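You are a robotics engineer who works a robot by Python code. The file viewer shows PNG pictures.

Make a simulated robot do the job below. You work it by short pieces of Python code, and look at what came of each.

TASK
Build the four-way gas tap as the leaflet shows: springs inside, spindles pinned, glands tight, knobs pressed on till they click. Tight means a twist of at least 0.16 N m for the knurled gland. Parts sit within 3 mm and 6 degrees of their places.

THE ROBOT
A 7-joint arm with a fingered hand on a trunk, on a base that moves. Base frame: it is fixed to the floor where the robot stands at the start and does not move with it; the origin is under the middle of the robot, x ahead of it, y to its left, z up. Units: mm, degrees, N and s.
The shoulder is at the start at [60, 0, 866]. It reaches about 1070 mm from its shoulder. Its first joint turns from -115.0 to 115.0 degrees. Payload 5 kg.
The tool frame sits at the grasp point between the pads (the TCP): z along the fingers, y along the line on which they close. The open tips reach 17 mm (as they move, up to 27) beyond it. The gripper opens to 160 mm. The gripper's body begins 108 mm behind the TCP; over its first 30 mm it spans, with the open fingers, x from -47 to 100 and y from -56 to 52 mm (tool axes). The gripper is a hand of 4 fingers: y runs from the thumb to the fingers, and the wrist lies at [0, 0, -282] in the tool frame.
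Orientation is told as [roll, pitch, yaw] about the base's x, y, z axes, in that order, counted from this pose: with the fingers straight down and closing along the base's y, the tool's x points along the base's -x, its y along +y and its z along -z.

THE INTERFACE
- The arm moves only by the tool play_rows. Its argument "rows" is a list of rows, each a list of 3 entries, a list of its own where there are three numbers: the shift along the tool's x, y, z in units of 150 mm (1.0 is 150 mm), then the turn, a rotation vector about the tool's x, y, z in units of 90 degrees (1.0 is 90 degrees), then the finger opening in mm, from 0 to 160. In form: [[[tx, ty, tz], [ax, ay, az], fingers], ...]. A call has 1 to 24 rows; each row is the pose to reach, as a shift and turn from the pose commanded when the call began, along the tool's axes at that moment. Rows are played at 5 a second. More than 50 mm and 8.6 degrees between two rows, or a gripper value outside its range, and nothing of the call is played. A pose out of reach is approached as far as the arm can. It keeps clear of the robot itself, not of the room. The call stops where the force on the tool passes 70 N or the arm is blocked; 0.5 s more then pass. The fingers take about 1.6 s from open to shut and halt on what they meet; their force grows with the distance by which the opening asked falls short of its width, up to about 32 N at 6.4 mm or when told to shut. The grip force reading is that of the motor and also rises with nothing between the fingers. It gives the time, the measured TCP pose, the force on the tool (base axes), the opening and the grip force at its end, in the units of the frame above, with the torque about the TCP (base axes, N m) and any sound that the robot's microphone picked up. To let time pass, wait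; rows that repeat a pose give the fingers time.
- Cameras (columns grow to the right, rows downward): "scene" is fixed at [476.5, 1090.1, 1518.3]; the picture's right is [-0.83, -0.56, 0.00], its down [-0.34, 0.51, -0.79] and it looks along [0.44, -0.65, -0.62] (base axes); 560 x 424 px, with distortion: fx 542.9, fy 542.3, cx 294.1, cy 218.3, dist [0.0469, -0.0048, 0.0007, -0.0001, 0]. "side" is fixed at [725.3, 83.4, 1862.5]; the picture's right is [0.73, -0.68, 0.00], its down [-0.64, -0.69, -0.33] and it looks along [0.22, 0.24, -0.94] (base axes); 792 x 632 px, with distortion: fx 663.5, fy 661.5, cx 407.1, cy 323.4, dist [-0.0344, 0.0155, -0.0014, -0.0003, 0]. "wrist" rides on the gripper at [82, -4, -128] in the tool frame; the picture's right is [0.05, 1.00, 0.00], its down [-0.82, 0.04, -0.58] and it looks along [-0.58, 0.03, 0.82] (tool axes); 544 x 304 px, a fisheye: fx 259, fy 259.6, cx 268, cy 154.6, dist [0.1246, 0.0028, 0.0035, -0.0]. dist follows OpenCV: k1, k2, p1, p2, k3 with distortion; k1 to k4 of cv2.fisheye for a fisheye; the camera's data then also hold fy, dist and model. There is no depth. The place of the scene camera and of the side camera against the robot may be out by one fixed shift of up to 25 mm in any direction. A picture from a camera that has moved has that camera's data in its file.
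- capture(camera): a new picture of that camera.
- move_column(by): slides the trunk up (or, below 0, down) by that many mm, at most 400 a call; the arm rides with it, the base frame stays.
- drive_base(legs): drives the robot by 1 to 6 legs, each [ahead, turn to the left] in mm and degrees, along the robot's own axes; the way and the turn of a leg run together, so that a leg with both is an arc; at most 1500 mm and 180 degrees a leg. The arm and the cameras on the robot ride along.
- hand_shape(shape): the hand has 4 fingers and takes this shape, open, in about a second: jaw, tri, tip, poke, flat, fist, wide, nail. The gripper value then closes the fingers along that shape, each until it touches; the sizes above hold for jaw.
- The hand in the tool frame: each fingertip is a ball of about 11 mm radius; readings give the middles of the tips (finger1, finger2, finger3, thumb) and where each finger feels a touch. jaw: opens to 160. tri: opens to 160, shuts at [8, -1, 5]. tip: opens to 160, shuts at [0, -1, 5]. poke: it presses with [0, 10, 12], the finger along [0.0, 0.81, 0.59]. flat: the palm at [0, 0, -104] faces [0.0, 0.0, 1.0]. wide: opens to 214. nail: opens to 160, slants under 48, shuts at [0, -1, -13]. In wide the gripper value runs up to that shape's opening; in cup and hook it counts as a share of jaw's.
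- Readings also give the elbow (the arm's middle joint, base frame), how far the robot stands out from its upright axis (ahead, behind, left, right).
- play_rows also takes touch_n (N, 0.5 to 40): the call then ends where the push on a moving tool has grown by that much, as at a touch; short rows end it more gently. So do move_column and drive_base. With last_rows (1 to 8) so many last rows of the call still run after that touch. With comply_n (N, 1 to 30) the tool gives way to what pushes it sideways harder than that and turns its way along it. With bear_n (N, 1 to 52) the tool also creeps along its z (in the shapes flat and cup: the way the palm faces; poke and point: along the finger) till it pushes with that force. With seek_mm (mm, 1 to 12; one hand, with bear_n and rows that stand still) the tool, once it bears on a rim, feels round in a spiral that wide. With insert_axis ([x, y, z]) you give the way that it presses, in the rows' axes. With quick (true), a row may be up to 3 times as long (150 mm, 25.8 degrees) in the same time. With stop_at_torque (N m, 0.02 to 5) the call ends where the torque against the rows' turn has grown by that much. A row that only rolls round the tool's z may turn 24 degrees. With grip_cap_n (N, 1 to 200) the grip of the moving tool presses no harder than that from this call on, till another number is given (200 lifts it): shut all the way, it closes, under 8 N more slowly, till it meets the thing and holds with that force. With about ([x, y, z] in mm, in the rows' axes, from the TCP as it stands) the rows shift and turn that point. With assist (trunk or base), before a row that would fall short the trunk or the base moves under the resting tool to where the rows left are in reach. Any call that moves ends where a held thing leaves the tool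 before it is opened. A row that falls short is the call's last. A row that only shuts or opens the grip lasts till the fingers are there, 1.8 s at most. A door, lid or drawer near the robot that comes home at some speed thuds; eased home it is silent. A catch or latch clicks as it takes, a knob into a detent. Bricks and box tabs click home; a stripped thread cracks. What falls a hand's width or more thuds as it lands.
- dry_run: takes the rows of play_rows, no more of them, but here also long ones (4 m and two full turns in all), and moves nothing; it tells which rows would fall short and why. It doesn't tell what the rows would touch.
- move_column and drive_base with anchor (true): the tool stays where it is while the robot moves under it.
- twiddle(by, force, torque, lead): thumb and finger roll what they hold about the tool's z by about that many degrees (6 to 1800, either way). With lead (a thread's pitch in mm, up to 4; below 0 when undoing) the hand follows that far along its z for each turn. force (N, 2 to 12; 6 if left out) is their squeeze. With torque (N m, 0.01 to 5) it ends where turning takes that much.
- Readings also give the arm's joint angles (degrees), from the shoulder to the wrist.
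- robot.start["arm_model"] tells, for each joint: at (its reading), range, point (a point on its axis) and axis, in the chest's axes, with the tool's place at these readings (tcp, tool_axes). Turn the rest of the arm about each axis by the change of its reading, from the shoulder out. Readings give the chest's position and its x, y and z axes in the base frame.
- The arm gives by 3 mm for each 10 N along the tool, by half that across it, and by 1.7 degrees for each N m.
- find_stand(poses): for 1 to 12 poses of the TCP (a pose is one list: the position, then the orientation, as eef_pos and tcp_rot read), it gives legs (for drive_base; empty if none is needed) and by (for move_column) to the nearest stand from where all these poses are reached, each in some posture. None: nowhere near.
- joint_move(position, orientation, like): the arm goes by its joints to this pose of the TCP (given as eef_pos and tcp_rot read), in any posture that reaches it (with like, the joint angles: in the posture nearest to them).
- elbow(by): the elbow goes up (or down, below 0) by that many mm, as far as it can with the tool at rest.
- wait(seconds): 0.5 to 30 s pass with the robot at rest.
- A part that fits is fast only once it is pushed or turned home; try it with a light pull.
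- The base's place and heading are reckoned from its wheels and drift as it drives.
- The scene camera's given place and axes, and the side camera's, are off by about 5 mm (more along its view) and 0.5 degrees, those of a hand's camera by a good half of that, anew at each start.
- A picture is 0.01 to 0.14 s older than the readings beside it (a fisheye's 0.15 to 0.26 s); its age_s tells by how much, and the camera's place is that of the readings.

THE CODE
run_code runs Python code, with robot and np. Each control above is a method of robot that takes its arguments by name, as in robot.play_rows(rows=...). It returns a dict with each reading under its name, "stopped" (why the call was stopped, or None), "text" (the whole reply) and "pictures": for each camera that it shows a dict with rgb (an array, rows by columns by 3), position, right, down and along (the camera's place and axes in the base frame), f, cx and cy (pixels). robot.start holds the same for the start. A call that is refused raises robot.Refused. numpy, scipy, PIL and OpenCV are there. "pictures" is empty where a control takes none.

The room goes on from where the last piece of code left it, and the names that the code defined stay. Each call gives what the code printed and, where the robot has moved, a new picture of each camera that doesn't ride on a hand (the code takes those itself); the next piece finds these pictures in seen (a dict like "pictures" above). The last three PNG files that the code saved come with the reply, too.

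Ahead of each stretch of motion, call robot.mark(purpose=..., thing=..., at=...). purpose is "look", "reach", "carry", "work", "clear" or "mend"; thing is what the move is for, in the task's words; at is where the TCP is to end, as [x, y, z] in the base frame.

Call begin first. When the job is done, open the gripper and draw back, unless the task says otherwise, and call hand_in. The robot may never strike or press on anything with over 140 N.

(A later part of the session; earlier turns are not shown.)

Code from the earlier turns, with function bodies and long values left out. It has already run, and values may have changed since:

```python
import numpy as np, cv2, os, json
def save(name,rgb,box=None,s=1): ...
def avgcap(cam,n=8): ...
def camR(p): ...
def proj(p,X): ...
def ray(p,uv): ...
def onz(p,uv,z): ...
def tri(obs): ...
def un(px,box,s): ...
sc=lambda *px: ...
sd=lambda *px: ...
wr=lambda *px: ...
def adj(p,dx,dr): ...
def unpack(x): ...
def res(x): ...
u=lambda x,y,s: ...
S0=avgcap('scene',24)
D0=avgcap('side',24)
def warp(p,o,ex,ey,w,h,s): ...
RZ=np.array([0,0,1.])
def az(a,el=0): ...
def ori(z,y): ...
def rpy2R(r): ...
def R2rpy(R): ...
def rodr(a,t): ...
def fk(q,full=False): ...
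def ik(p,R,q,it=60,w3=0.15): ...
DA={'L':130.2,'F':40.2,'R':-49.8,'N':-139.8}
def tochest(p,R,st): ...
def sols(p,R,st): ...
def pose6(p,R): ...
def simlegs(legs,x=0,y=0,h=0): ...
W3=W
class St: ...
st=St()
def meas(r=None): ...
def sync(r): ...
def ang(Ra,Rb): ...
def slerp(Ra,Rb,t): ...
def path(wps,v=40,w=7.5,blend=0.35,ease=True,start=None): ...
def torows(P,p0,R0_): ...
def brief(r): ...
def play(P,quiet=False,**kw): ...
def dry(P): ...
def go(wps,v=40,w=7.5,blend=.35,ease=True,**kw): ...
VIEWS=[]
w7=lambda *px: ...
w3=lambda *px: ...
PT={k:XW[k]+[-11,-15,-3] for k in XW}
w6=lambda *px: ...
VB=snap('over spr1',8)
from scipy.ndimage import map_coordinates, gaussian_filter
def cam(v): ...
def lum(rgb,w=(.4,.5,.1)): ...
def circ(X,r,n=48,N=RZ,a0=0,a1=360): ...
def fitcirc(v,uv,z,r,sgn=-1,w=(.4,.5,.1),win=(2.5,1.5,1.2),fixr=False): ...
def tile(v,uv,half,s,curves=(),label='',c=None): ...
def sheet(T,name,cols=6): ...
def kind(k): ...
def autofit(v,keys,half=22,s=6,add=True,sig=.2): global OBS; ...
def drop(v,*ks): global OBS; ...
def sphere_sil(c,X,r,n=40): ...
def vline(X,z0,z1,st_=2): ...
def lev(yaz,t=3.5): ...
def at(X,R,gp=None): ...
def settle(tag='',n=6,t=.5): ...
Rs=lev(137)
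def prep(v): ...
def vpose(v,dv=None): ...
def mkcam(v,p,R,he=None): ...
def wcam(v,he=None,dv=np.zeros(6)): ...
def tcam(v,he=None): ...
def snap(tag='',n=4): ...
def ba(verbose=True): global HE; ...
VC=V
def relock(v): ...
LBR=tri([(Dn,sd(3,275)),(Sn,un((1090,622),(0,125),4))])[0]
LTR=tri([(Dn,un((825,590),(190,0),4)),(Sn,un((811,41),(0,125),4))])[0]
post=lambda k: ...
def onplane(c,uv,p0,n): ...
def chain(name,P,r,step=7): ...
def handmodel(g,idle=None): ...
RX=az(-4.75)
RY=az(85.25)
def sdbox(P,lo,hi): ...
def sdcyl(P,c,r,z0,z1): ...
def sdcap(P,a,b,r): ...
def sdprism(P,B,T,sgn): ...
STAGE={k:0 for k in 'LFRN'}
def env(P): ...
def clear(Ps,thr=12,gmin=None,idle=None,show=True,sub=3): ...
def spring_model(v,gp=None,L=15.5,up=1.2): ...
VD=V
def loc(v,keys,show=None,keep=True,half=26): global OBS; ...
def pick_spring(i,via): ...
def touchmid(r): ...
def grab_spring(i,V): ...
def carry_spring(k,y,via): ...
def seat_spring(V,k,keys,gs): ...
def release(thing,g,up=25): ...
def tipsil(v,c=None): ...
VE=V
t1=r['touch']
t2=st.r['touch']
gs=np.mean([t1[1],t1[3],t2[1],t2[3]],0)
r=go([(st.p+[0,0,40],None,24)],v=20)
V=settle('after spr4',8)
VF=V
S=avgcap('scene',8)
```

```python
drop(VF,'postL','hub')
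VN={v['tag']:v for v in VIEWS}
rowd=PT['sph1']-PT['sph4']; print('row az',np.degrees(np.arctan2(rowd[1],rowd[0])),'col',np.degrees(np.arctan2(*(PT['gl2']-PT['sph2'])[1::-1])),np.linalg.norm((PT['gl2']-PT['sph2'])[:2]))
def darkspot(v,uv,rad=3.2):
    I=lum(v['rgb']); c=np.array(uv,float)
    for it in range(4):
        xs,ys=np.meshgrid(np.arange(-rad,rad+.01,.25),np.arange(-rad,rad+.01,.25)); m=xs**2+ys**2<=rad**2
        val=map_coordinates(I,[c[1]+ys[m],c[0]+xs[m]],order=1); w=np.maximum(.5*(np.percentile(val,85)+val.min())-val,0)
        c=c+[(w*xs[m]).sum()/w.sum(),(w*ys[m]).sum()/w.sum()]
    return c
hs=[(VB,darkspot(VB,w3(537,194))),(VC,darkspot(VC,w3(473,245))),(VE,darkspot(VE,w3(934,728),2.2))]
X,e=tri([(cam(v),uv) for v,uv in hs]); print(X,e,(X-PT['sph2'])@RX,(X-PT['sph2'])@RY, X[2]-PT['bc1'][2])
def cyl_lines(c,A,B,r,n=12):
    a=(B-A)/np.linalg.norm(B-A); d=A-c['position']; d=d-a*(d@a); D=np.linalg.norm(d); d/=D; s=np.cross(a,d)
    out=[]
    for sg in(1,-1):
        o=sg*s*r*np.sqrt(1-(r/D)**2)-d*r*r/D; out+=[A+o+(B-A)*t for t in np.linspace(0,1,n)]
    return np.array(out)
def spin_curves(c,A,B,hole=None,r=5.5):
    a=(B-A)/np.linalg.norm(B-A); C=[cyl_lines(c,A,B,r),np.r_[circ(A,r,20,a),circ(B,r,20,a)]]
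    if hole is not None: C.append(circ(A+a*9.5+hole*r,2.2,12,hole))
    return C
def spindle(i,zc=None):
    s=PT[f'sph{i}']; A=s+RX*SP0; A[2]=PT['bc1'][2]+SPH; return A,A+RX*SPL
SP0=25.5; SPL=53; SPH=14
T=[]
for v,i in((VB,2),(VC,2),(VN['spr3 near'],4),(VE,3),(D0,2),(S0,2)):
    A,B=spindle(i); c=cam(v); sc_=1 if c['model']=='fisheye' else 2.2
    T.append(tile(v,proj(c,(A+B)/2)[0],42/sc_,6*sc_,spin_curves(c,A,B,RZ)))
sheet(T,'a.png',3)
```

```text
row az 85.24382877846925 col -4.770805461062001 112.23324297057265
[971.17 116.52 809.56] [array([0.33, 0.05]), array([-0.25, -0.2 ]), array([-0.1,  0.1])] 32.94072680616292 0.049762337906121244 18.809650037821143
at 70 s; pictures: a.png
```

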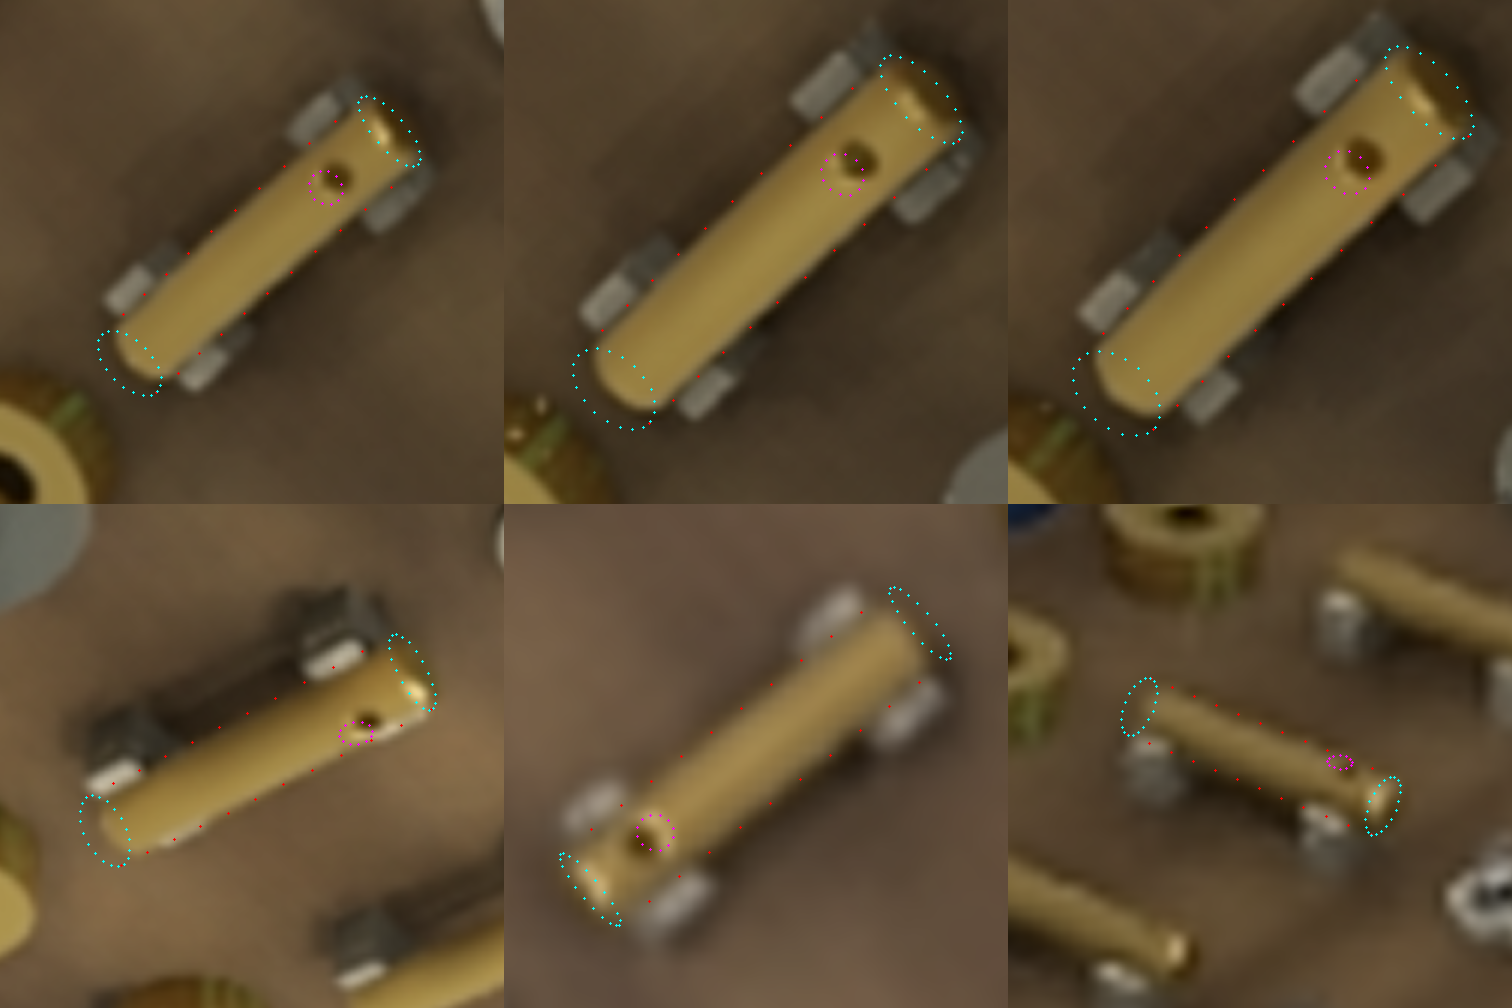

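```python
SP0=25.6; SPL=50.8; SPH=14; SPR=5.0; HO=8.0
def spin_curves(c,A,B,hole=None,r=None):
    r=r or SPR
    a=(B-A)/np.linalg.norm(B-A); C=[cyl_lines(c,A,B,r),np.r_[circ(A,r,20,a),circ(B,r,20,a)]]
    if hole is not None: C.append(circ(A+a*HO+hole*r,2.2,12,hole))
    return C
def box_pts(i):
    s=PT[f'sph{i}']; zb=PT['bc1'][2]
    return np.array([np.r_[(s+RX*a+RY*b)[:2],zb+h] for a in(28,36,66,74) for b in(-8.5,8.5) for h in(0,12)])
T=[]
for v,i in((VB,2),(VC,2),(VN['spr3 near'],4),(VE,3),(D0,2),(S0,2)):
    A,B=spindle(i); c=cam(v); sc_=1 if c['model']=='fisheye' else 2.2
    T.append(tile(v,proj(c,(A+B)/2)[0],42/sc_,6*sc_,spin_curves(c,A,B,RZ)+[box_pts(i)]))
sheet(T,'a.png',3)
def mincl(p,R,g,ign=(),idle=None,thr=25):
    o=[x for x in clear([(p,R,g)],thr=thr,idle=idle,show=False,sub=1) if not any(x[0][0].startswith(a) and x[0][1].startswith(b) for a,b in ign)]
    return [(a+'-'+b,float(m)) for (a,b),(m,i) in o[:3]]
GD=29.5  # grip distance from the hole end
for i in(1,2,3,4):
    A,B=spindle(i); G=A+RX*GD
    for y in(85.25,265.25):
        for b in(0,8,14,18):
            R=ori(-az(-4.75,90-b),az(y)); print(i,y,b,mincl(at(G,R),R,18,ign=[('tip',''),('fing','cradle'),('thumb','cradle')]))
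```

```text
1 85.25 0 [('idle-postR', -13.2), ('idle-nozR', -10.4), ('idle-postN', -1.0)]
1 85.25 8 [('idle-postR', -15.6), ('idle-nozR', -11.9), ('idle-nozN', 0.6)]
1 85.25 14 [('idle-nozR', -13.7), ('idle-postR', -12.7), ('idle-nozN', 1.0)]
1 85.25 18 [('idle-nozR', -14.1), ('idle-postR', -11.3), ('wrist-wall', -3.1)]
1 265.25 0 [('idle-board', 2.1), ('idle-spindle3', 5.2), ('idle-table', 8.4)]
1 265.25 8 [('idle-board', -2.1), ('idle-table', 4.2), ('idle-spindle3', 5.1)]
1 265.25 14 [('idle-board', -5.1), ('cam-wall', 0.6), ('idle-table', 1.1)]
1 265.25 18 [('cam-wall', -7.1), ('idle-board', -7.1), ('wrist-wall', -3.0)]
2 85.25 0 [('idle-board', 2.1), ('idle-table', 8.4), ('idle-cradle1', 9.1)]
2 85.25 8 [('idle-board', -2.1), ('idle-table', 4.2), ('idle-cradle1', 9.9)]
2 85.25 14 [('idle-board', -5.2), ('idle-table', 1.1), ('idle-cradle1', 9.2)]
2 85.25 18 [('idle-board', -7.2), ('wrist-wall', -3.7), ('idle-table', -0.9)]
2 265.25 0 [('idle-board', 2.1), ('idle-spindle4', 5.2), ('idle-table', 8.4)]
2 265.25 8 [('idle-board', -2.1), ('idle-table', 4.2), ('idle-spindle4', 5.0)]
2 265.25 14 [('idle-board', -5.1), ('cam-wall', 0.1), ('idle-table', 1.1)]
2 265.25 18 [('cam-wall', -7.6), ('idle-board', -7.1), ('wrist-wall', -3.5)]
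3 85.25 0 [('idle-board', 2.1), ('idle-spindle1', 5.2), ('idle-table', 8.4)]
3 85.25 8 [('idle-board', -2.1), ('idle-table', 4.2), ('idle-spindle1', 5.1)]
3 85.25 14 [('idle-board', -5.2), ('idle-table', 1.1), ('idle-spindle1', 3.6)]
3 85.25 18 [('idle-board', -7.2), ('wrist-wall', -4.1), ('idle-table', -0.9)]
3 265.25 0 [('idle-board', 2.1), ('idle-mop', 7.0), ('idle-table', 8.4)]
3 265.25 8 [('idle-board', -2.1), ('idle-table', 4.2), ('idle-mop', 7.0)]
3 265.25 14 [('idle-board', -5.1), ('cam-wall', -0.3), ('idle-table', 1.1)]
3 265.25 18 [('cam-wall', -8.0), ('idle-board', -7.1), ('wrist-wall', -3.9)]
4 85.25 0 [('idle-board', 2.1), ('idle-spindle2', 5.2), ('thumb-mop', 6.6)]
4 85.25 8 [('idle-board', -2.1), ('idle-table', 4.2), ('idle-spindle2', 5.1)]
4 85.25 14 [('idle-board', -5.2), ('idle-table', 1.1), ('idle-spindle2', 3.6)]
4 85.25 18 [('idle-board', -7.2), ('wrist-wall', -4.7), ('idle-table', -0.9)]
4 265.25 0 [('idle-mop', -54.8), ('idle-green', 6.9), ('fing-mop', 12.9)]
4 265.25 8 [('idle-mop', -54.8), ('idle-green', 2.7), ('cam-wall', 11.7)]
4 265.25 14 [('idle-mop', -54.8), ('cam-wall', -0.9), ('idle-green', -0.4)]
4 265.25 18 [('idle-mop', -54.8), ('cam-wall', -8.6), ('wrist-wall', -4.5)]
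at 70 s; pictures: a.png
```

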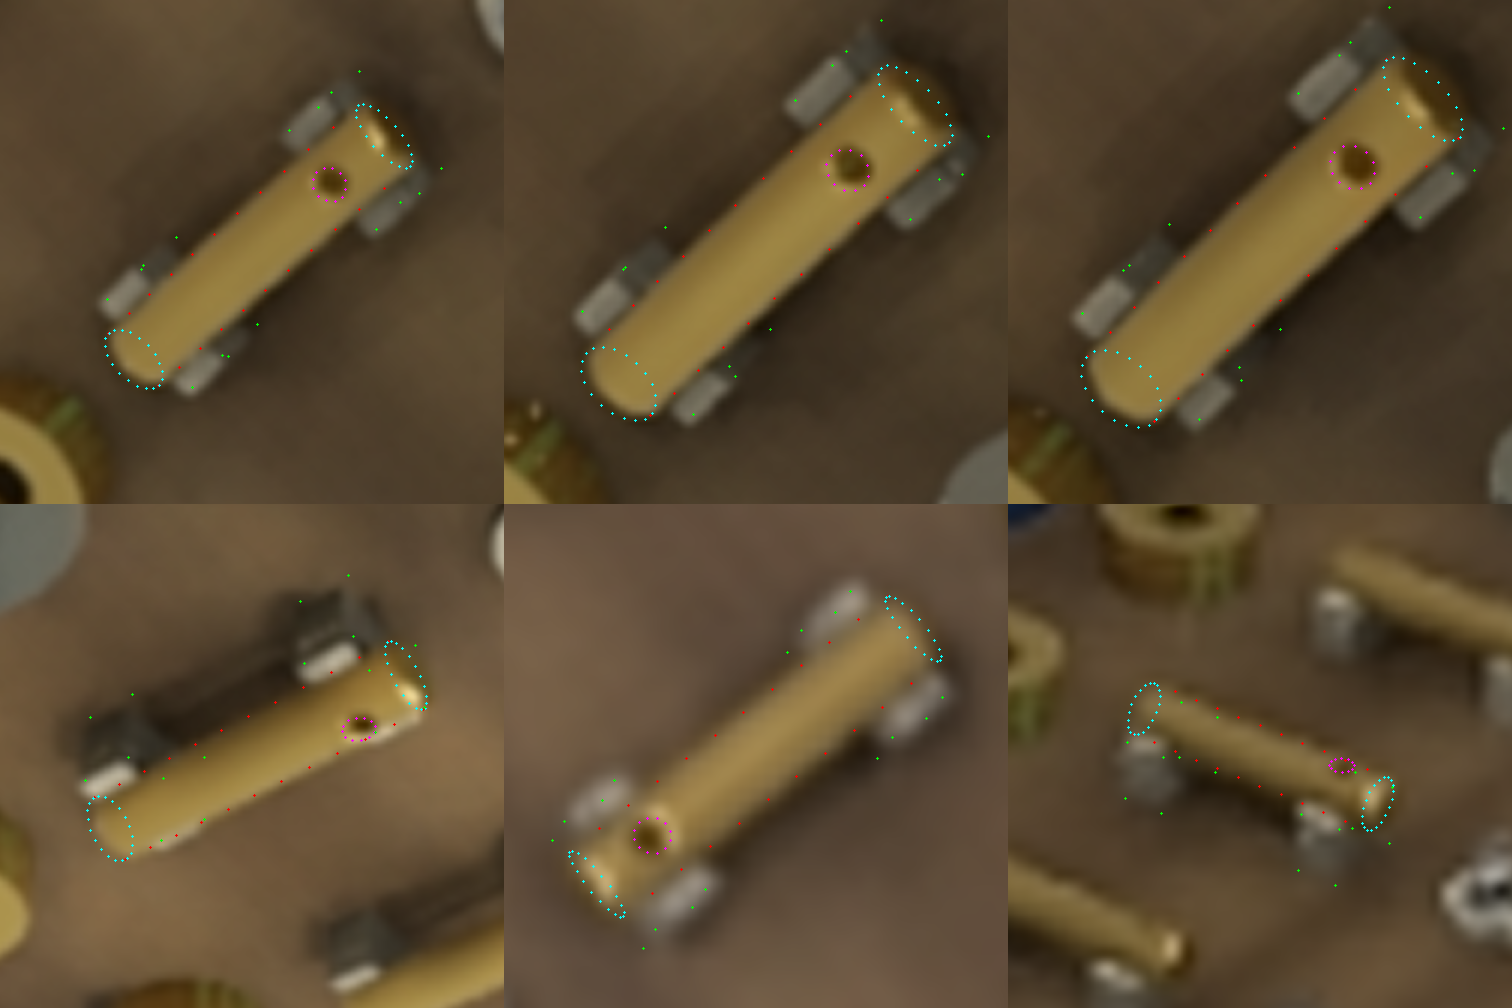

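```python
h=PT['hub']
for k in 'LFRN':
    d=post(k)-h; DA[k]=np.degrees(np.arctan2(d[1],d[0]))%360
print(DA)
def spin_grasp(yaz,b,roll):
    # hand leans b toward the wall, y axis raised by roll
    R=ori(-az(-4.75,90-b),az(yaz)); sg=1 if yaz<180 else -1
    return rodr(RX,np.radians(sg*roll))@R
def spin_map(a):  # world rotation: lying spindle -> upright with hole toward azimuth a
    M0=np.stack([RX,RZ,np.cross(RX,RZ)],1); M1=np.stack([RZ,az(a),np.cross(RZ,az(a))],1); return M1@M0.T
for k in 'FRLN':
  for yaz,nm in((265.25,'camup'),(85.25,'camdown')):
    for b in(10,):
        out=[]
        for a in range(100,271,10):
            R=spin_map(a)@spin_grasp(yaz,b,4); m=mincl(at(post(k)+[0,0,GD-14],R),R,12,ign=[('tip','post'+k)],idle=[125])
            out.append(f'{a}:{m[0][0]} {m[0][1]}' if m else f'{a}:-')
        print(k,nm,b,out)
```

```text
{'L': np.float64(130.07539262982849), 'F': np.float64(40.08990608289909), 'R': np.float64(310.21200978721185), 'N': np.float64(220.18366324774067)}
F camup 10 ['100:body-leaflet -69.9', '110:body-leaflet -58.7', '120:thumb-leaflet -46.7', '130:thumb-leaflet -37.0', '140:thumb-leaflet -29.2', '150:thumb-leaflet -20.3', '160:idle-postN -18.8', '170:idle-postN -15.7', '180:idle-postN -15.0', '190:idle-postN -12.2', '200:idle-postN -10.0', '210:body-postN -12.6', '220:body-postN -8.1', '230:body-postN -7.2', '240:idle-wall -13.2', '250:idle-wall -24.4', '260:idle-wall -32.1', '270:idle-wall -36.3']
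F camdown 10 ['100:body-leaflet -67.9', '110:body-leaflet -56.2', '120:idle-leaflet -50.9', '130:idle-leaflet -52.7', '140:idle-leaflet -55.3', '150:idle-leaflet -59.8', '160:idle-leaflet -61.8', '170:idle-leaflet -59.8', '180:idle-leaflet -41.7', '190:idle-leaflet -24.1', '200:idle-leaflet -8.1', '210:cam-nozN -13.1', '220:cam-nozN -13.4', '230:body-postN -12.4', '240:body-postN -10.1', '250:idle-postN -12.0', '260:idle-postN -14.9', '270:idle-postN -15.9']
R camup 10 ['100:wrist-leaflet -41.2', '110:wrist-leaflet -20.2', '120:body-postL -12.6', '130:body-postL -8.1', '140:body-postL -7.2', '150:body-postL 1.7', '160:idle-postN 8.2', '170:body-postN 12.5', '180:body-postN 10.7', '190:body-postN 13.8', '200:thumb-postN 14.4', '210:thumb-postN 10.6', '220:thumb-postN 8.0', '230:idle-wall 0.6', '240:idle-wall -13.7', '250:idle-wall -24.9', '260:idle-wall -32.6', '270:idle-wall -36.8']
R camdown 10 ['100:wrist-leaflet -27.3', '110:idle-wall -13.1', '120:cam-nozL -13.2', '130:cam-nozL -13.4', '140:body-postL -12.4', '150:body-postL -10.1', '160:idle-postL -12.0', '170:idle-postL -14.8', '180:idle-postL -15.9', '190:idle-postL -18.7', '200:idle-postL -18.6', '210:idle-postL -9.2', '220:idle-postN 2.5', '230:idle-postN 4.1', '240:idle-postN 8.3', '250:idle-postN 14.8', '260:idle-nozN 16.6', '270:wrist-wall 6.0']
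L camup 10 ['100:thumb-leaflet -20.7', '110:thumb-leaflet -15.3', '120:thumb-leaflet -11.6', '130:thumb-leaflet -0.3', '140:thumb-leaflet 11.0', '150:thumb-postL 18.4', '160:thumb-postL 18.4', '170:idle-nozN 17.8', '180:idle-nozN 16.3', '190:idle-postN 15.0', '200:idle-postN 8.4', '210:idle-postN 4.1', '220:idle-postN 2.5', '230:idle-postR -8.6', '240:idle-postR -19.2', '250:idle-postR -18.8', '260:idle-postR -15.7', '270:idle-postR -15.0']
L camdown 10 ['100:idle-leaflet -39.7', '110:idle-leaflet -42.7', '120:idle-leaflet -43.6', '130:idle-leaflet -46.6', '140:idle-leaflet -41.8', '150:idle-leaflet -23.0', '160:idle-leaflet -3.6', '170:idle-leaflet 15.9', '180:thumb-postL 18.5', '190:thumb-postN 18.1', '200:thumb-postN 10.4', '210:thumb-postN 8.0', '220:thumb-postN 8.1', '230:thumb-postN 10.7', '240:cam-nozN 2.3', '250:cam-nozN 2.8', '260:body-postN 10.7', '270:body-postN 12.4']
N camup 10 ['100:body-leaflet 12.2', '110:thumb-postL 14.4', '120:thumb-postL 10.7', '130:thumb-postL 8.0', '140:thumb-postL 7.8', '150:thumb-postL 10.1', '160:thumb-postL 17.7', '170:thumb-postN 18.5', '180:thumb-postN 18.5', '190:thumb-postN 18.5', '200:thumb-postN 18.5', '210:thumb-postN 18.5', '220:thumb-postN 18.5', '230:thumb-postN 18.5', '240:thumb-postN 18.5', '250:thumb-postN 18.5', '260:idle-nozR 17.8', '270:idle-nozR 16.4']
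N camdown 10 ['100:idle-postF -18.7', '110:idle-postF -18.6', '120:idle-postF -9.2', '130:idle-postL 2.5', '140:idle-postL 4.0', '150:idle-postL 8.2', '160:idle-postL 14.7', '170:idle-nozL 16.7', '180:idle-nozL 17.8', '190:thumb-postN 18.6', '200:thumb-postN 18.6', '210:thumb-postN 18.6', '220:thumb-postN 18.6', '230:thumb-postN 18.6', '240:thumb-postN 18.6', '250:thumb-postN 18.6', '260:thumb-postN 18.6', '270:thumb-postN 18.6']
at 70 s; pictures: none, as the robot has not moved
```

```python
def pin_R(k,a,phi):
    # pin direction in tool = (sin a,0,cos a) points inward; phi=0: hand body as high as it can be
    d=-az(DA[k]); a_=np.radians(a); pt=np.array([np.sin(a_),0,np.cos(a_)]); sg=1 if a>0 else -1
    ut=sg*np.array([np.cos(a_),0,-np.sin(a_)])   # tool vector that points up
    R=np.stack([d,RZ,np.cross(d,RZ)],1)@np.stack([pt,ut,np.cross(pt,ut)],1).T
    return rodr(d,np.radians(phi))@R
def fastcl(p,R,g,idle,ign=()):
    nm,C,r=HM[(g,idle)]; E=env(p+C@R.T); best=(99,'')
    for k,d in E.items():
        d=d-r
        for a,b in ign:
            if k.startswith(b): d=np.where(np.char.startswith(nm,a),99,d)
        j=d.argmin()
        if d[j]<best[0]: best=(round(float(d[j]),1),f'{nm[j]}-{k}')
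    return best
HM={}
for g in(4,12,18,34,44):
    for idle in(125,90):
        nm,C,r=handmodel(g,[idle]); HM[(g,idle)]=(np.array(nm),C,r)
for k in STAGE: STAGE[k]=1
for k in 'FRLN':
    print(k)
    for a in(-95,-80,-60,-40,-10,40,60,80,95):
        row=[]
        for phi in range(-60,61,10):
            R=pin_R(k,a,phi); c=min(fastcl(at(post(k)+az(DA[k])*rr-[0,0,18],R),R,4,125,[('tip','post'+k)]) for rr in(17,27)); row.append((c,phi))
        b=max(row); print('  a',a,'best',b,[int(c[0]) for c,_ in row])
for k in STAGE: STAGE[k]=0
```

```text
F
  a -95 best ((-33.9, 'idle-wall'), 10) [-128, -107, -82, -53, -38, -39, -38, -33, -49, -45, -40, -38, -40]
  a -80 best ((-41.5, 'idle-wall'), 0) [-179, -159, -134, -105, -73, -42, -41, -54, -68, -82, -80, -79, -80]
  a -60 best ((-70.4, 'wrist-wall'), 0) [-224, -207, -185, -159, -131, -101, -70, -73, -82, -91, -98, -105, -110]
  a -40 best ((-129.7, 'wrist-leaflet'), 50) [-239, -226, -209, -190, -170, -147, -136, -158, -163, -144, -132, -129, -131]
  a -10 best ((-181.6, 'wrist-wall'), -20) [-200, -196, -192, -187, -181, -185, -191, -198, -204, -209, -215, -219, -223]
  a 40 best ((-129.9, 'wrist-leaflet'), 50) [-238, -225, -208, -189, -168, -146, -138, -159, -162, -143, -132, -129, -131]
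  a 60 best ((-66.8, 'idle-leaflet'), 10) [-224, -206, -183, -158, -130, -100, -69, -66, -74, -87, -89, -92, -96]
  a 80 best ((-41.7, 'idle-leaflet'), -10) [-178, -158, -133, -104, -71, -41, -44, -47, -59, -62, -63, -61, -63]
  a 95 best ((-27.6, 'idle-leaflet'), -20) [-127, -106, -81, -52, -27, -28, -29, -38, -51, -57, -54, -52, -50]
R
  a -95 best ((6.8, 'thumb-postR'), 0) [-28, -16, -10, 0, 3, 4, 6, -9, -26, -51, -80, -105, -125]
  a -80 best ((6.2, 'thumb-postR'), -20) [-26, -15, -12, -3, 6, -2, -17, -38, -72, -103, -132, -157, -177]
  a -60 best ((-14.3, 'idle-cradle1'), -40) [-28, -23, -14, -14, -23, -40, -71, -101, -131, -159, -184, -206, -224]
  a -40 best ((-39.4, 'cam-wall'), -60) [-39, -41, -43, -60, -81, -103, -126, -148, -170, -191, -210, -226, -239]
  a -10 best ((-141.0, 'wrist-wall'), -60) [-141, -144, -148, -153, -159, -165, -171, -177, -183, -189, -194, -198, -202]
  a 40 best ((-14.0, 'wrist-wall'), -60) [-14, -27, -43, -62, -82, -104, -127, -150, -172, -192, -211, -227, -240]
  a 60 best ((-1.6, 'tipT-nozR'), -60) [-1, -10, -21, -31, -37, -42, -72, -103, -132, -160, -185, -207, -224]
  a 80 best ((-1.5, 'tipT-nozR'), -60) [-1, -2, -14, -24, -32, -38, -41, -42, -73, -105, -133, -158, -178]
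  a 95 best ((-4.1, 'fing-postR'), -60) [-4, -4, -7, -18, -27, -33, -38, -39, -38, -52, -81, -106, -126]
L
  a -95 best ((-0.9, 'idle-leaflet'), 30) [-135, -95, -53, -57, -61, -55, -46, -32, -16, 0, -1, -4, -4]
  a -80 best ((3.0, 'tipT-nozL'), 40) [-88, -55, -57, -59, -61, -58, -47, -33, -18, -2, 3, 0, -1]
  a -60 best ((2.9, 'tipT-nozL'), 40) [-50, -50, -54, -58, -62, -58, -51, -39, -25, -9, 2, 0, -1]
  a -40 best ((0.4, 'tipT-nozL'), 50) [-54, -55, -54, -55, -59, -60, -58, -47, -34, -19, -3, 0, -1]
  a -10 best ((-4.4, 'idle-leaflet'), 50) [-49, -53, -57, -58, -57, -58, -59, -56, -50, -36, -21, -4, -4]
  a 40 best ((8.9, 'tipF-nozL'), 10) [-25, -25, -23, -18, -11, -4, 3, 8, 6, 3, -12, -24, -28]
  a 60 best ((8.8, 'tipF-nozL'), 10) [-50, -35, -26, -22, -17, -8, 2, 8, 6, 4, -4, -16, -25]
  a 80 best ((7.8, 'thumb-postL'), 10) [-86, -47, -28, -22, -16, -8, 3, 7, 6, 4, 1, -11, -24]
  a 95 best ((5.7, 'thumb-leaflet'), 0) [-134, -93, -39, -20, -6, -1, 5, 4, 3, 0, -4, -13, -28]
N
  a -95 best ((9.4, 'thumb-postN'), 10) [-28, -13, -4, 0, 3, 4, 6, 9, 7, 4, -1, -24, -45]
  a -80 best ((10.1, 'tipT-nozN'), 10) [-24, -12, 1, 4, 6, 7, 9, 10, 7, 5, 3, 0, -1]
  a -60 best ((11.1, 'tipF-nozN'), 0) [-25, -16, -4, 4, 6, 8, 11, 10, 7, 5, 3, 0, -1]
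  a -40 best ((11.3, 'tipF-nozN'), 0) [-28, -24, -12, 3, 6, 9, 11, 9, 7, 5, 2, 0, -1]
  a -10 best ((9.4, 'tipT-nozN'), 10) [-29, -30, -26, -13, 5, 6, 8, 9, 7, 4, 2, 0, -4]
  a 40 best ((11.2, 'tipF-nozN'), 0) [-1, 0, 2, 5, 7, 9, 11, 9, -5, -14, -17, -25, -28]
  a 60 best ((11.1, 'tipF-nozN'), 0) [-1, 0, 2, 5, 7, 9, 11, 8, 6, -13, -13, -23, -28]
  a 80 best ((10.0, 'tipT-nozN'), -10) [-1, 0, 3, 5, 7, 10, 9, 7, 6, -3, -13, -15, -26]
  a 95 best ((9.5, 'thumb-postN'), -10) [-4, -4, -1, 4, 7, 9, 6, 4, 3, 0, -10, -25, -45]
at 70 s; pictures: none, as the robot has not moved
```

```python
Dn,Sn=cam(D0),cam(S0)
def room(P): P=np.atleast_2d(P); return np.c_[P@RX,P@RY,P[:,2]]
c=cam(VD)
print('gusset foot',room(onz(c,[w3(692,580),w3(940,553)],786)),'base front corner',room(onz(c,[w3(1103,386),w3(1000,390)],786)),'base rear',room(onz(c,[w3(665,572),w3(740,893)],786)))
print('table back edge',room(onz(c,[w3(424,5),w3(530,430),w3(595,600),w3(700,900)],783)))
c=cam(VN['spr over L'])
print('gusset foot',room(onz(c,[w3(750,654),w3(915,570)],786)),'corner',room(onz(c,[w3(1000,325)],786)))
print('table back edge',room(onz(c,[w3(95,190),w3(385,455),w3(585,610),w3(785,768)],783)))
print('posts',room([post(k) for k in 'FRLN']), 'LBR,LTR',room([LBR,LTR]))
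LBR=tri([(Dn,sd(3,275)),(Sn,un((1090,622),(0,125),4)),(c,w3(1000,325))]); print(room(LBR[0]),LBR[1]); LBR=LBR[0]
LTR=tri([(Dn,un((825,590),(190,0),4)),(Sn,un((811,41),(0,125),4)),(cam(W3),wr(627,192))]); print(room(LTR[0]),LTR[1]); LTR=LTR[0]
g=lambda rgb,gm: (255*(rgb/255.)**gm).astype(np.uint8)
save('a.png',g(S0['rgb'],.6),(180,150,480,424),5)
v=VD; c=cam(v)
im=tile(v,(272,200),130,5,[np.array([LBR+(LTR-LBR)*t for t in np.linspace(0,1,40)])]); im.save('b.png')
v=VN['spr over L']; im=tile(v,(272,190),130,5,[np.array([LBR+(LTR-LBR)*t for t in np.linspace(0,1,40)])]); im.save('c.png')
```

```text
gusset foot [[1067.22  632.7   786.  ]
 [ 953.84  630.57  786.  ]] base front corner [[889.1  549.22 786.  ]
 [932.5  547.09 786.  ]] base rear [[1078.52  626.35  786.  ]
 [1087.49  960.99  786.  ]]
table back edge [[1116.18  389.34  783.  ]
 [1119.61  546.89  783.  ]
 [1115.61  643.32  783.  ]
 [1120.33  975.87  783.  ]]
gusset foot [[1068.59  634.13  786.  ]
 [ 975.35  636.6   786.  ]] corner [[887.   550.61 786.  ]]
table back edge [[1115.36  299.36  783.  ]
 [1115.99  448.57  783.  ]
 [1112.76  563.95  783.  ]
 [1118.52  730.98  783.  ]]
posts [[1017.44  469.83  885.54]
 [1017.21  382.08  885.55]
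 [ 929.6   470.02  885.53]
 [ 929.51  382.25  885.59]] LBR,LTR [[ 888.38  548.1   786.95]
 [1036.68  547.1  1049.12]]
[[887.92 549.69 786.51]] [array([-0.8 ,  0.28]), array([-0.19, -0.18]), array([-0.96,  0.03])]
[[1037.59  548.75 1047.83]] [array([-0.16, -0.29]), array([-0.31,  0.18]), array([-0.57, -0.26])]
at 70 s; pictures: a.png, b.png, c.png
```

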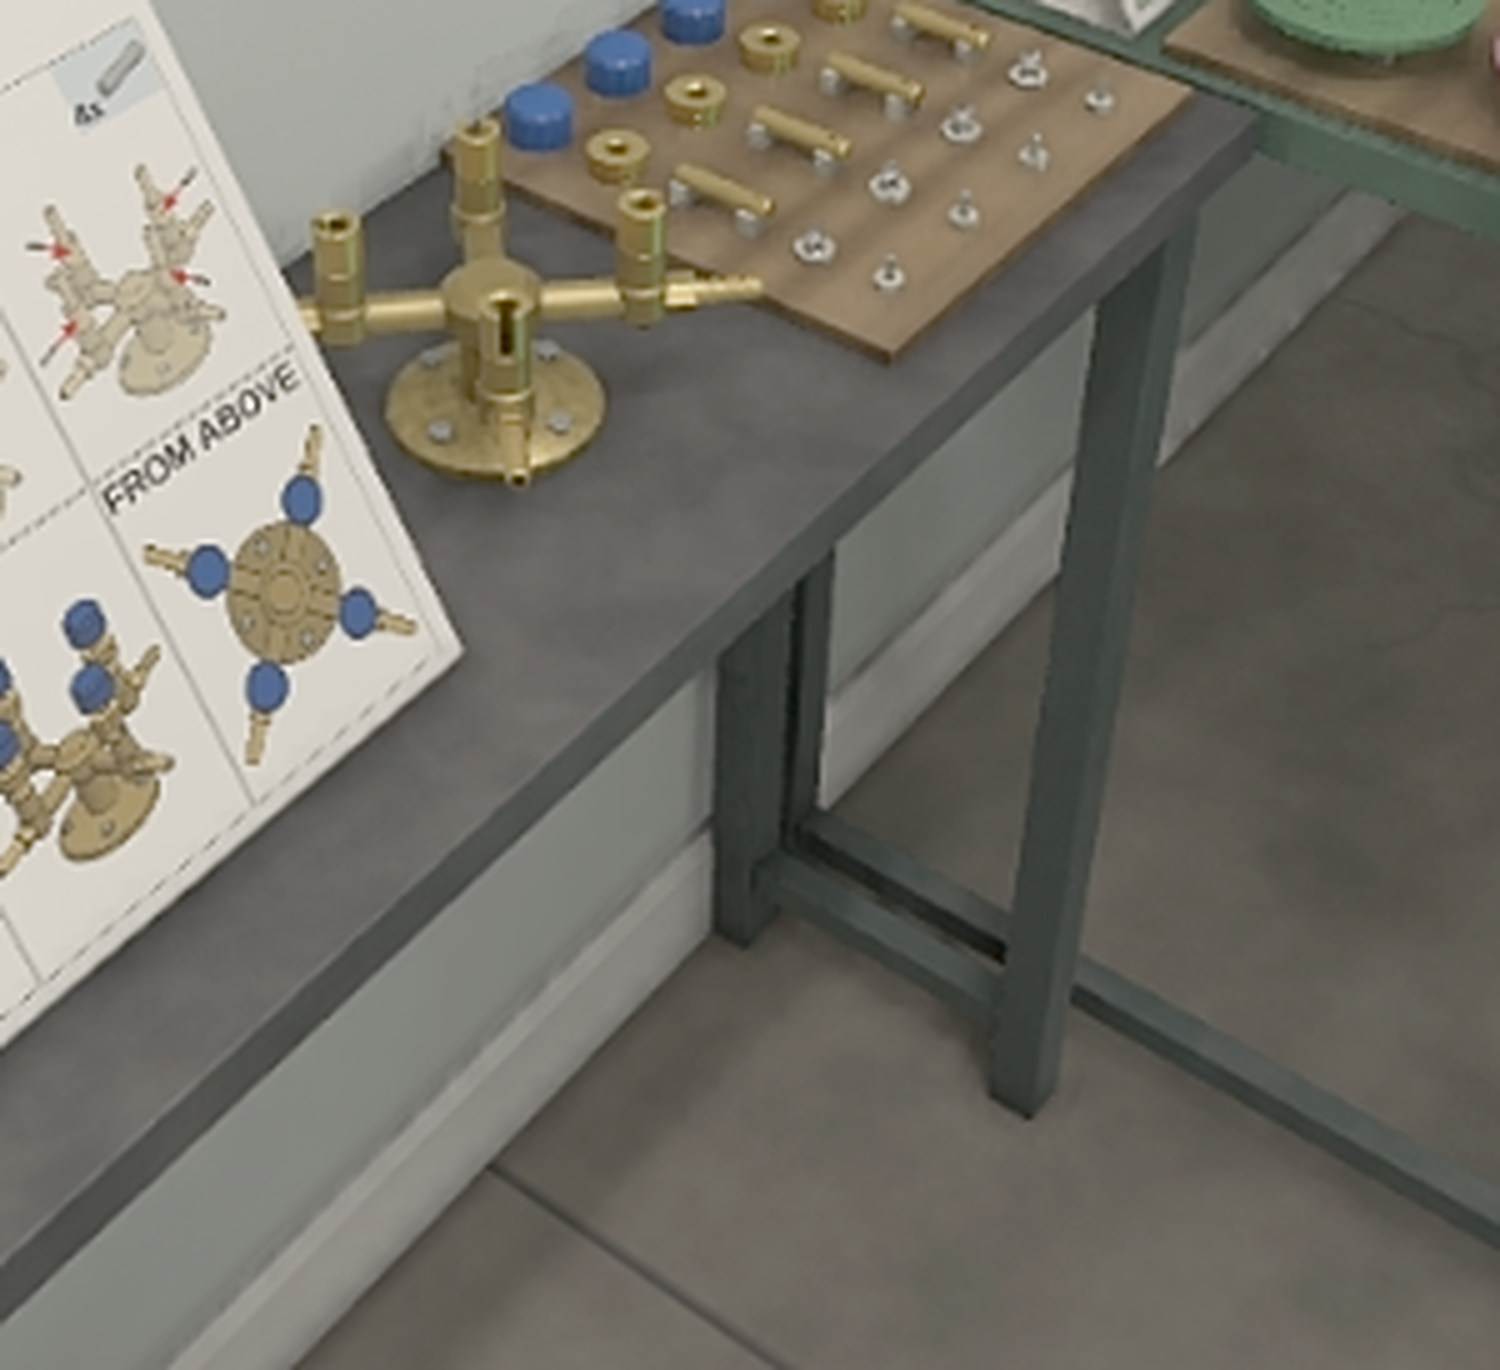

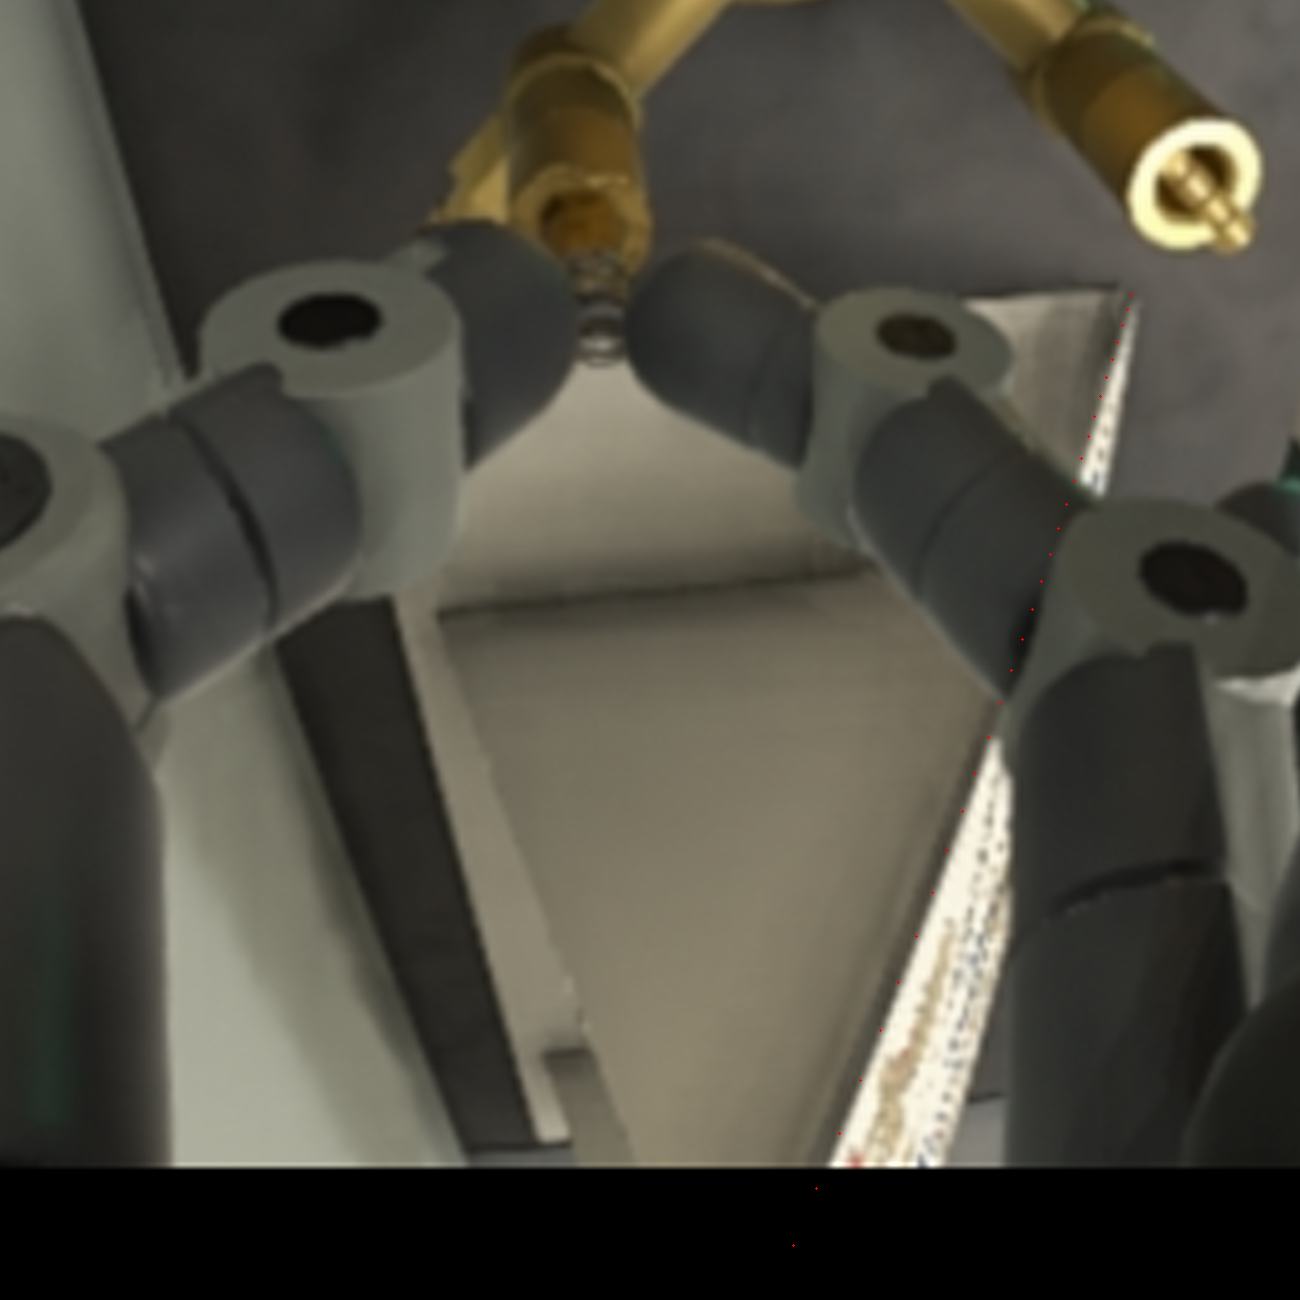

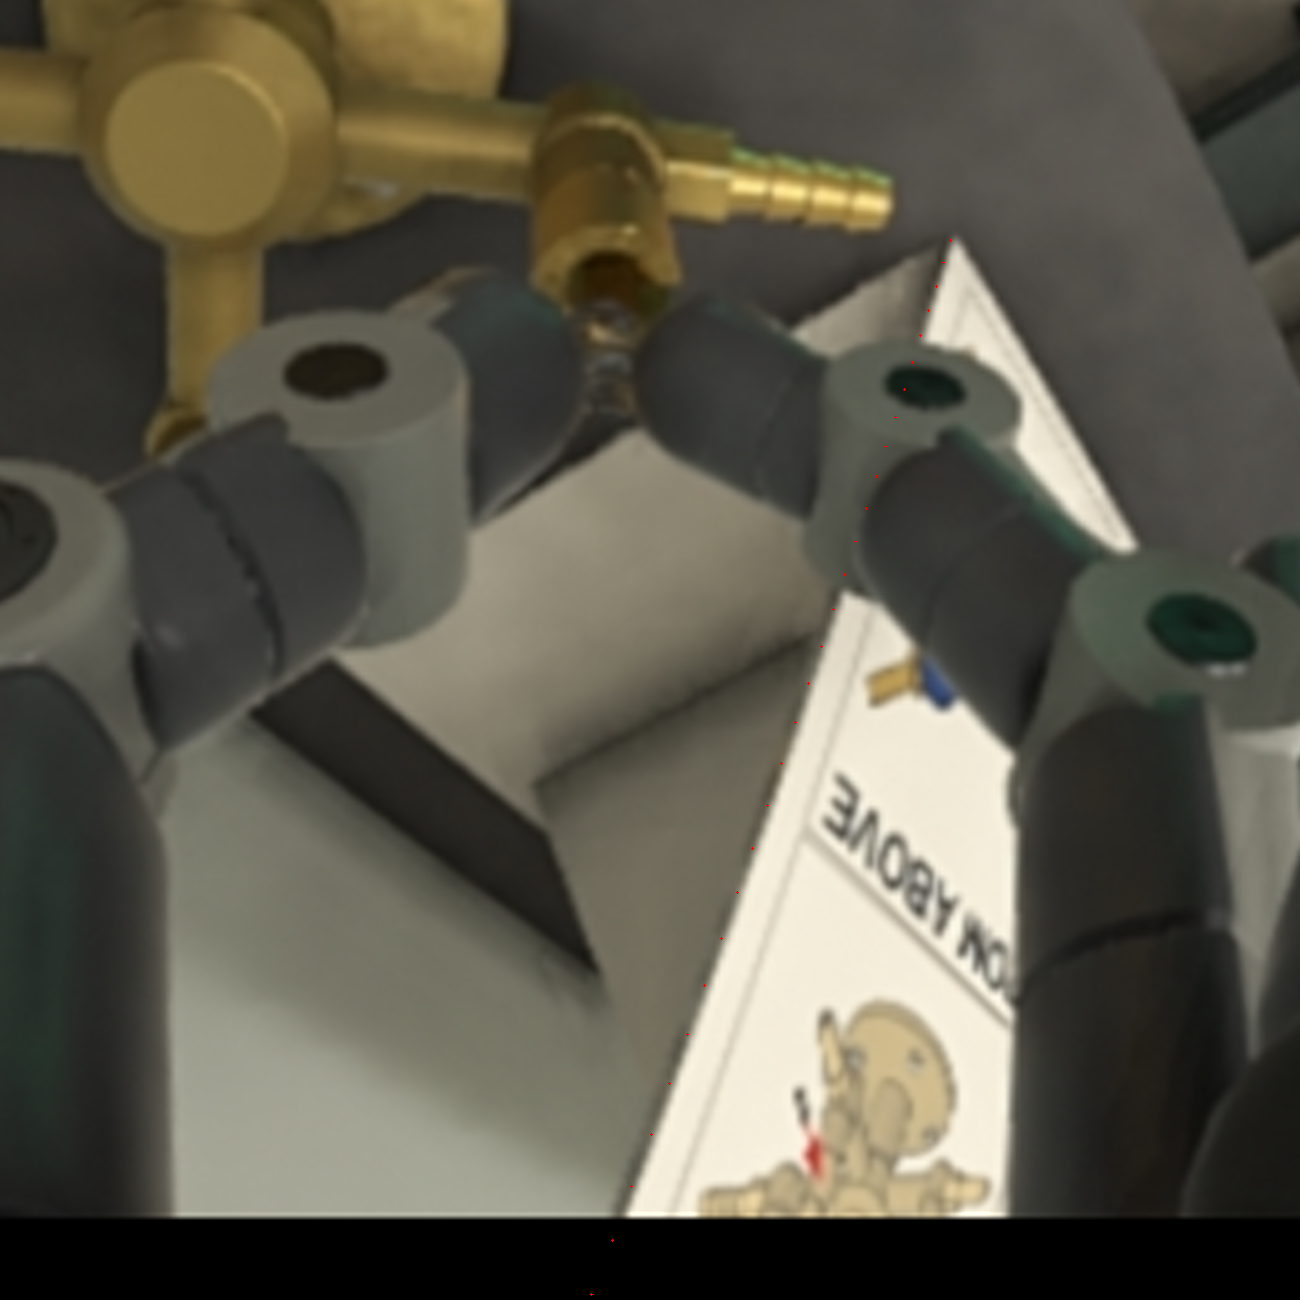

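```python
s5=lambda *px: un(px,(180,150),5)
print('skirting foot',room(onz(Sn,[s5(300,1365),s5(490,1165),s5(712,930),s5(830,808),s5(1160,470)],0)))
for h_ in(60,70,80,90,100): print(h_,'front top',room(onz(Sn,[s5(195,1365),s5(712,850)],h_))[:,0],'wall top',room(onz(Sn,[s5(168,1365),s5(712,828)],h_))[:,0])
WALL=1118
def env2(P):
    E=env0(P); Q=room(P)
    E['wall']=WALL-Q[:,0]
    b=room(LBR)[0];t=room(LTR)[0]; d=(t-b)[[0,2]]; L=np.linalg.norm(d); d/=L; q=Q[:,[0,2]]-b[[0,2]]
    s=q@d; n=q@np.array([d[1],-d[0]])
    D=np.c_[np.maximum(-s,s-L),np.maximum(-n,n-4),549-Q[:,1]]
    E['leaflet']=np.linalg.norm(np.maximum(D,0),axis=1)+np.minimum(D.max(1),0)
    D=np.c_[np.maximum(-n,Q[:,0]-1068),np.maximum(786-Q[:,2],Q[:,2]-1040),632-Q[:,1]]
    E['gusset']=np.linalg.norm(np.maximum(D,0),axis=1)+np.minimum(D.max(1),0)
    return E
env0=env; env=env2
for k in STAGE: STAGE[k]=1
for idle in(125,90):
  print('idle',idle)
  for a in(-110,-100,-95,-90,-85,85,90,95,100,110):
    row=[]
    for phi in range(-40,41,5):
        R=pin_R('F',a,phi); c=min(fastcl(at(post('F')+az(DA['F'])*rr-[0,0,18],R),R,4,idle,[('tip','postF')]) for rr in(17,23)); row.append((c,phi))
    print('  a',a,'best',max(row),[int(c[0]) for c,_ in row])
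for k in STAGE: STAGE[k]=0
```

```text
skirting foot [[1107.81  481.12    0.  ]
 [1107.58  300.5     0.  ]
 [1108.41   53.37    0.  ]
 [1107.52  -94.36    0.  ]
 [1103.41 -589.5     0.  ]]
60 front top [1127.77 1121.97] wall top [1140.26 1134.04]
70 front top [1122.67 1116.91] wall top [1135.07 1128.89]
80 front top [1117.56 1111.84] wall top [1129.89 1123.75]
90 front top [1112.46 1106.78] wall top [1124.7 1118.6]
100 front top [1107.36 1101.72] wall top [1119.51 1113.46]
idle 125
  a -110 best ((-3.7, 'cam-leaflet'), 35) [-29, -26, -29, -31, -32, -33, -32, -32, -30, -28, -25, -22, -18, -13, -8, -3, -6]
  a -100 best ((-15.9, 'cam-leaflet'), 30) [-60, -46, -31, -33, -34, -35, -35, -35, -34, -32, -29, -26, -22, -18, -15, -19, -20]
  a -95 best ((-15.6, 'idle-wall'), 30) [-79, -65, -50, -34, -35, -36, -37, -36, -35, -33, -31, -28, -24, -20, -15, -16, -16]
  a -90 best ((-24.0, 'body-leaflet'), 25) [-97, -83, -68, -52, -36, -37, -38, -37, -36, -35, -33, -30, -26, -24, -26, -26, -24]
  a -85 best ((-29.9, 'body-leaflet'), 20) [-115, -101, -86, -70, -54, -38, -38, -38, -38, -36, -34, -31, -29, -35, -37, -34, -32]
  a 85 best ((-1.9, 'idle-leaflet'), 0) [-114, -100, -85, -69, -52, -35, -18, -4, -1, -4, -14, -23, -31, -36, -37, -34, -32]
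  a 90 best ((-6.5, 'idle-leaflet'), 5) [-96, -82, -67, -51, -35, -18, -9, -7, -6, -6, -8, -14, -20, -24, -26, -25, -23]
  a 95 best ((-11.0, 'idle-leaflet'), 10) [-78, -64, -49, -33, -16, -13, -12, -11, -11, -11, -11, -16, -20, -19, -18, -18, -18]
  a 100 best ((-14.8, 'idle-leaflet'), 35) [-59, -45, -30, -15, -15, -15, -15, -16, -16, -16, -16, -16, -15, -15, -14, -14, -15]
  a 110 best ((-12.3, 'idle-leaflet'), -35) [-18, -12, -13, -13, -13, -13, -13, -14, -15, -15, -16, -16, -15, -15, -16, -15, -14]
idle 90
  a -110 best ((-3.7, 'cam-leaflet'), 35) [-29, -21, -12, -8, -9, -10, -11, -11, -11, -10, -9, -10, -16, -11, -7, -3, -6]
  a -100 best ((-8.3, 'cam-leaflet'), 20) [-60, -46, -31, -21, -12, -11, -11, -12, -12, -11, -10, -9, -8, -11, -15, -19, -20]
  a -95 best ((-7.9, 'body-leaflet'), 20) [-79, -65, -50, -34, -20, -12, -12, -12, -12, -11, -11, -9, -7, -12, -15, -16, -16]
  a -90 best ((-11.3, 'idle-wall'), 10) [-97, -83, -68, -52, -36, -19, -13, -12, -12, -12, -11, -12, -19, -24, -26, -26, -24]
  a -85 best ((-12.0, 'idle-wall'), 5) [-115, -101, -86, -70, -54, -37, -19, -13, -12, -12, -12, -21, -29, -35, -37, -34, -32]
  a 85 best ((6.0, 'body-leaflet'), 0) [-114, -100, -85, -69, -52, -35, -18, 0, 6, -4, -14, -23, -31, -36, -37, -34, -32]
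  a 90 best ((8.2, 'idle-leaflet'), -5) [-96, -82, -67, -51, -35, -18, 0, 8, 6, -1, -8, -14, -20, -24, -26, -25, -23]
  a 95 best ((6.6, 'idle-leaflet'), -10) [-78, -64, -49, -33, -16, 0, 6, 4, 2, -1, -9, -16, -20, -19, -18, -18, -18]
  a 100 best ((6.8, 'idle-leaflet'), -15) [-59, -45, -30, -14, 1, 6, 4, 1, 0, -2, -5, -9, -13, -14, -14, -15, -14]
  a 110 best ((5.7, 'fing-postF'), -25) [-18, -5, 1, 5, 4, 3, 1, 0, -3, -5, -8, -9, -11, -12, -15, -14, -15]
at 70 s; pictures: none, as the robot has not moved
```

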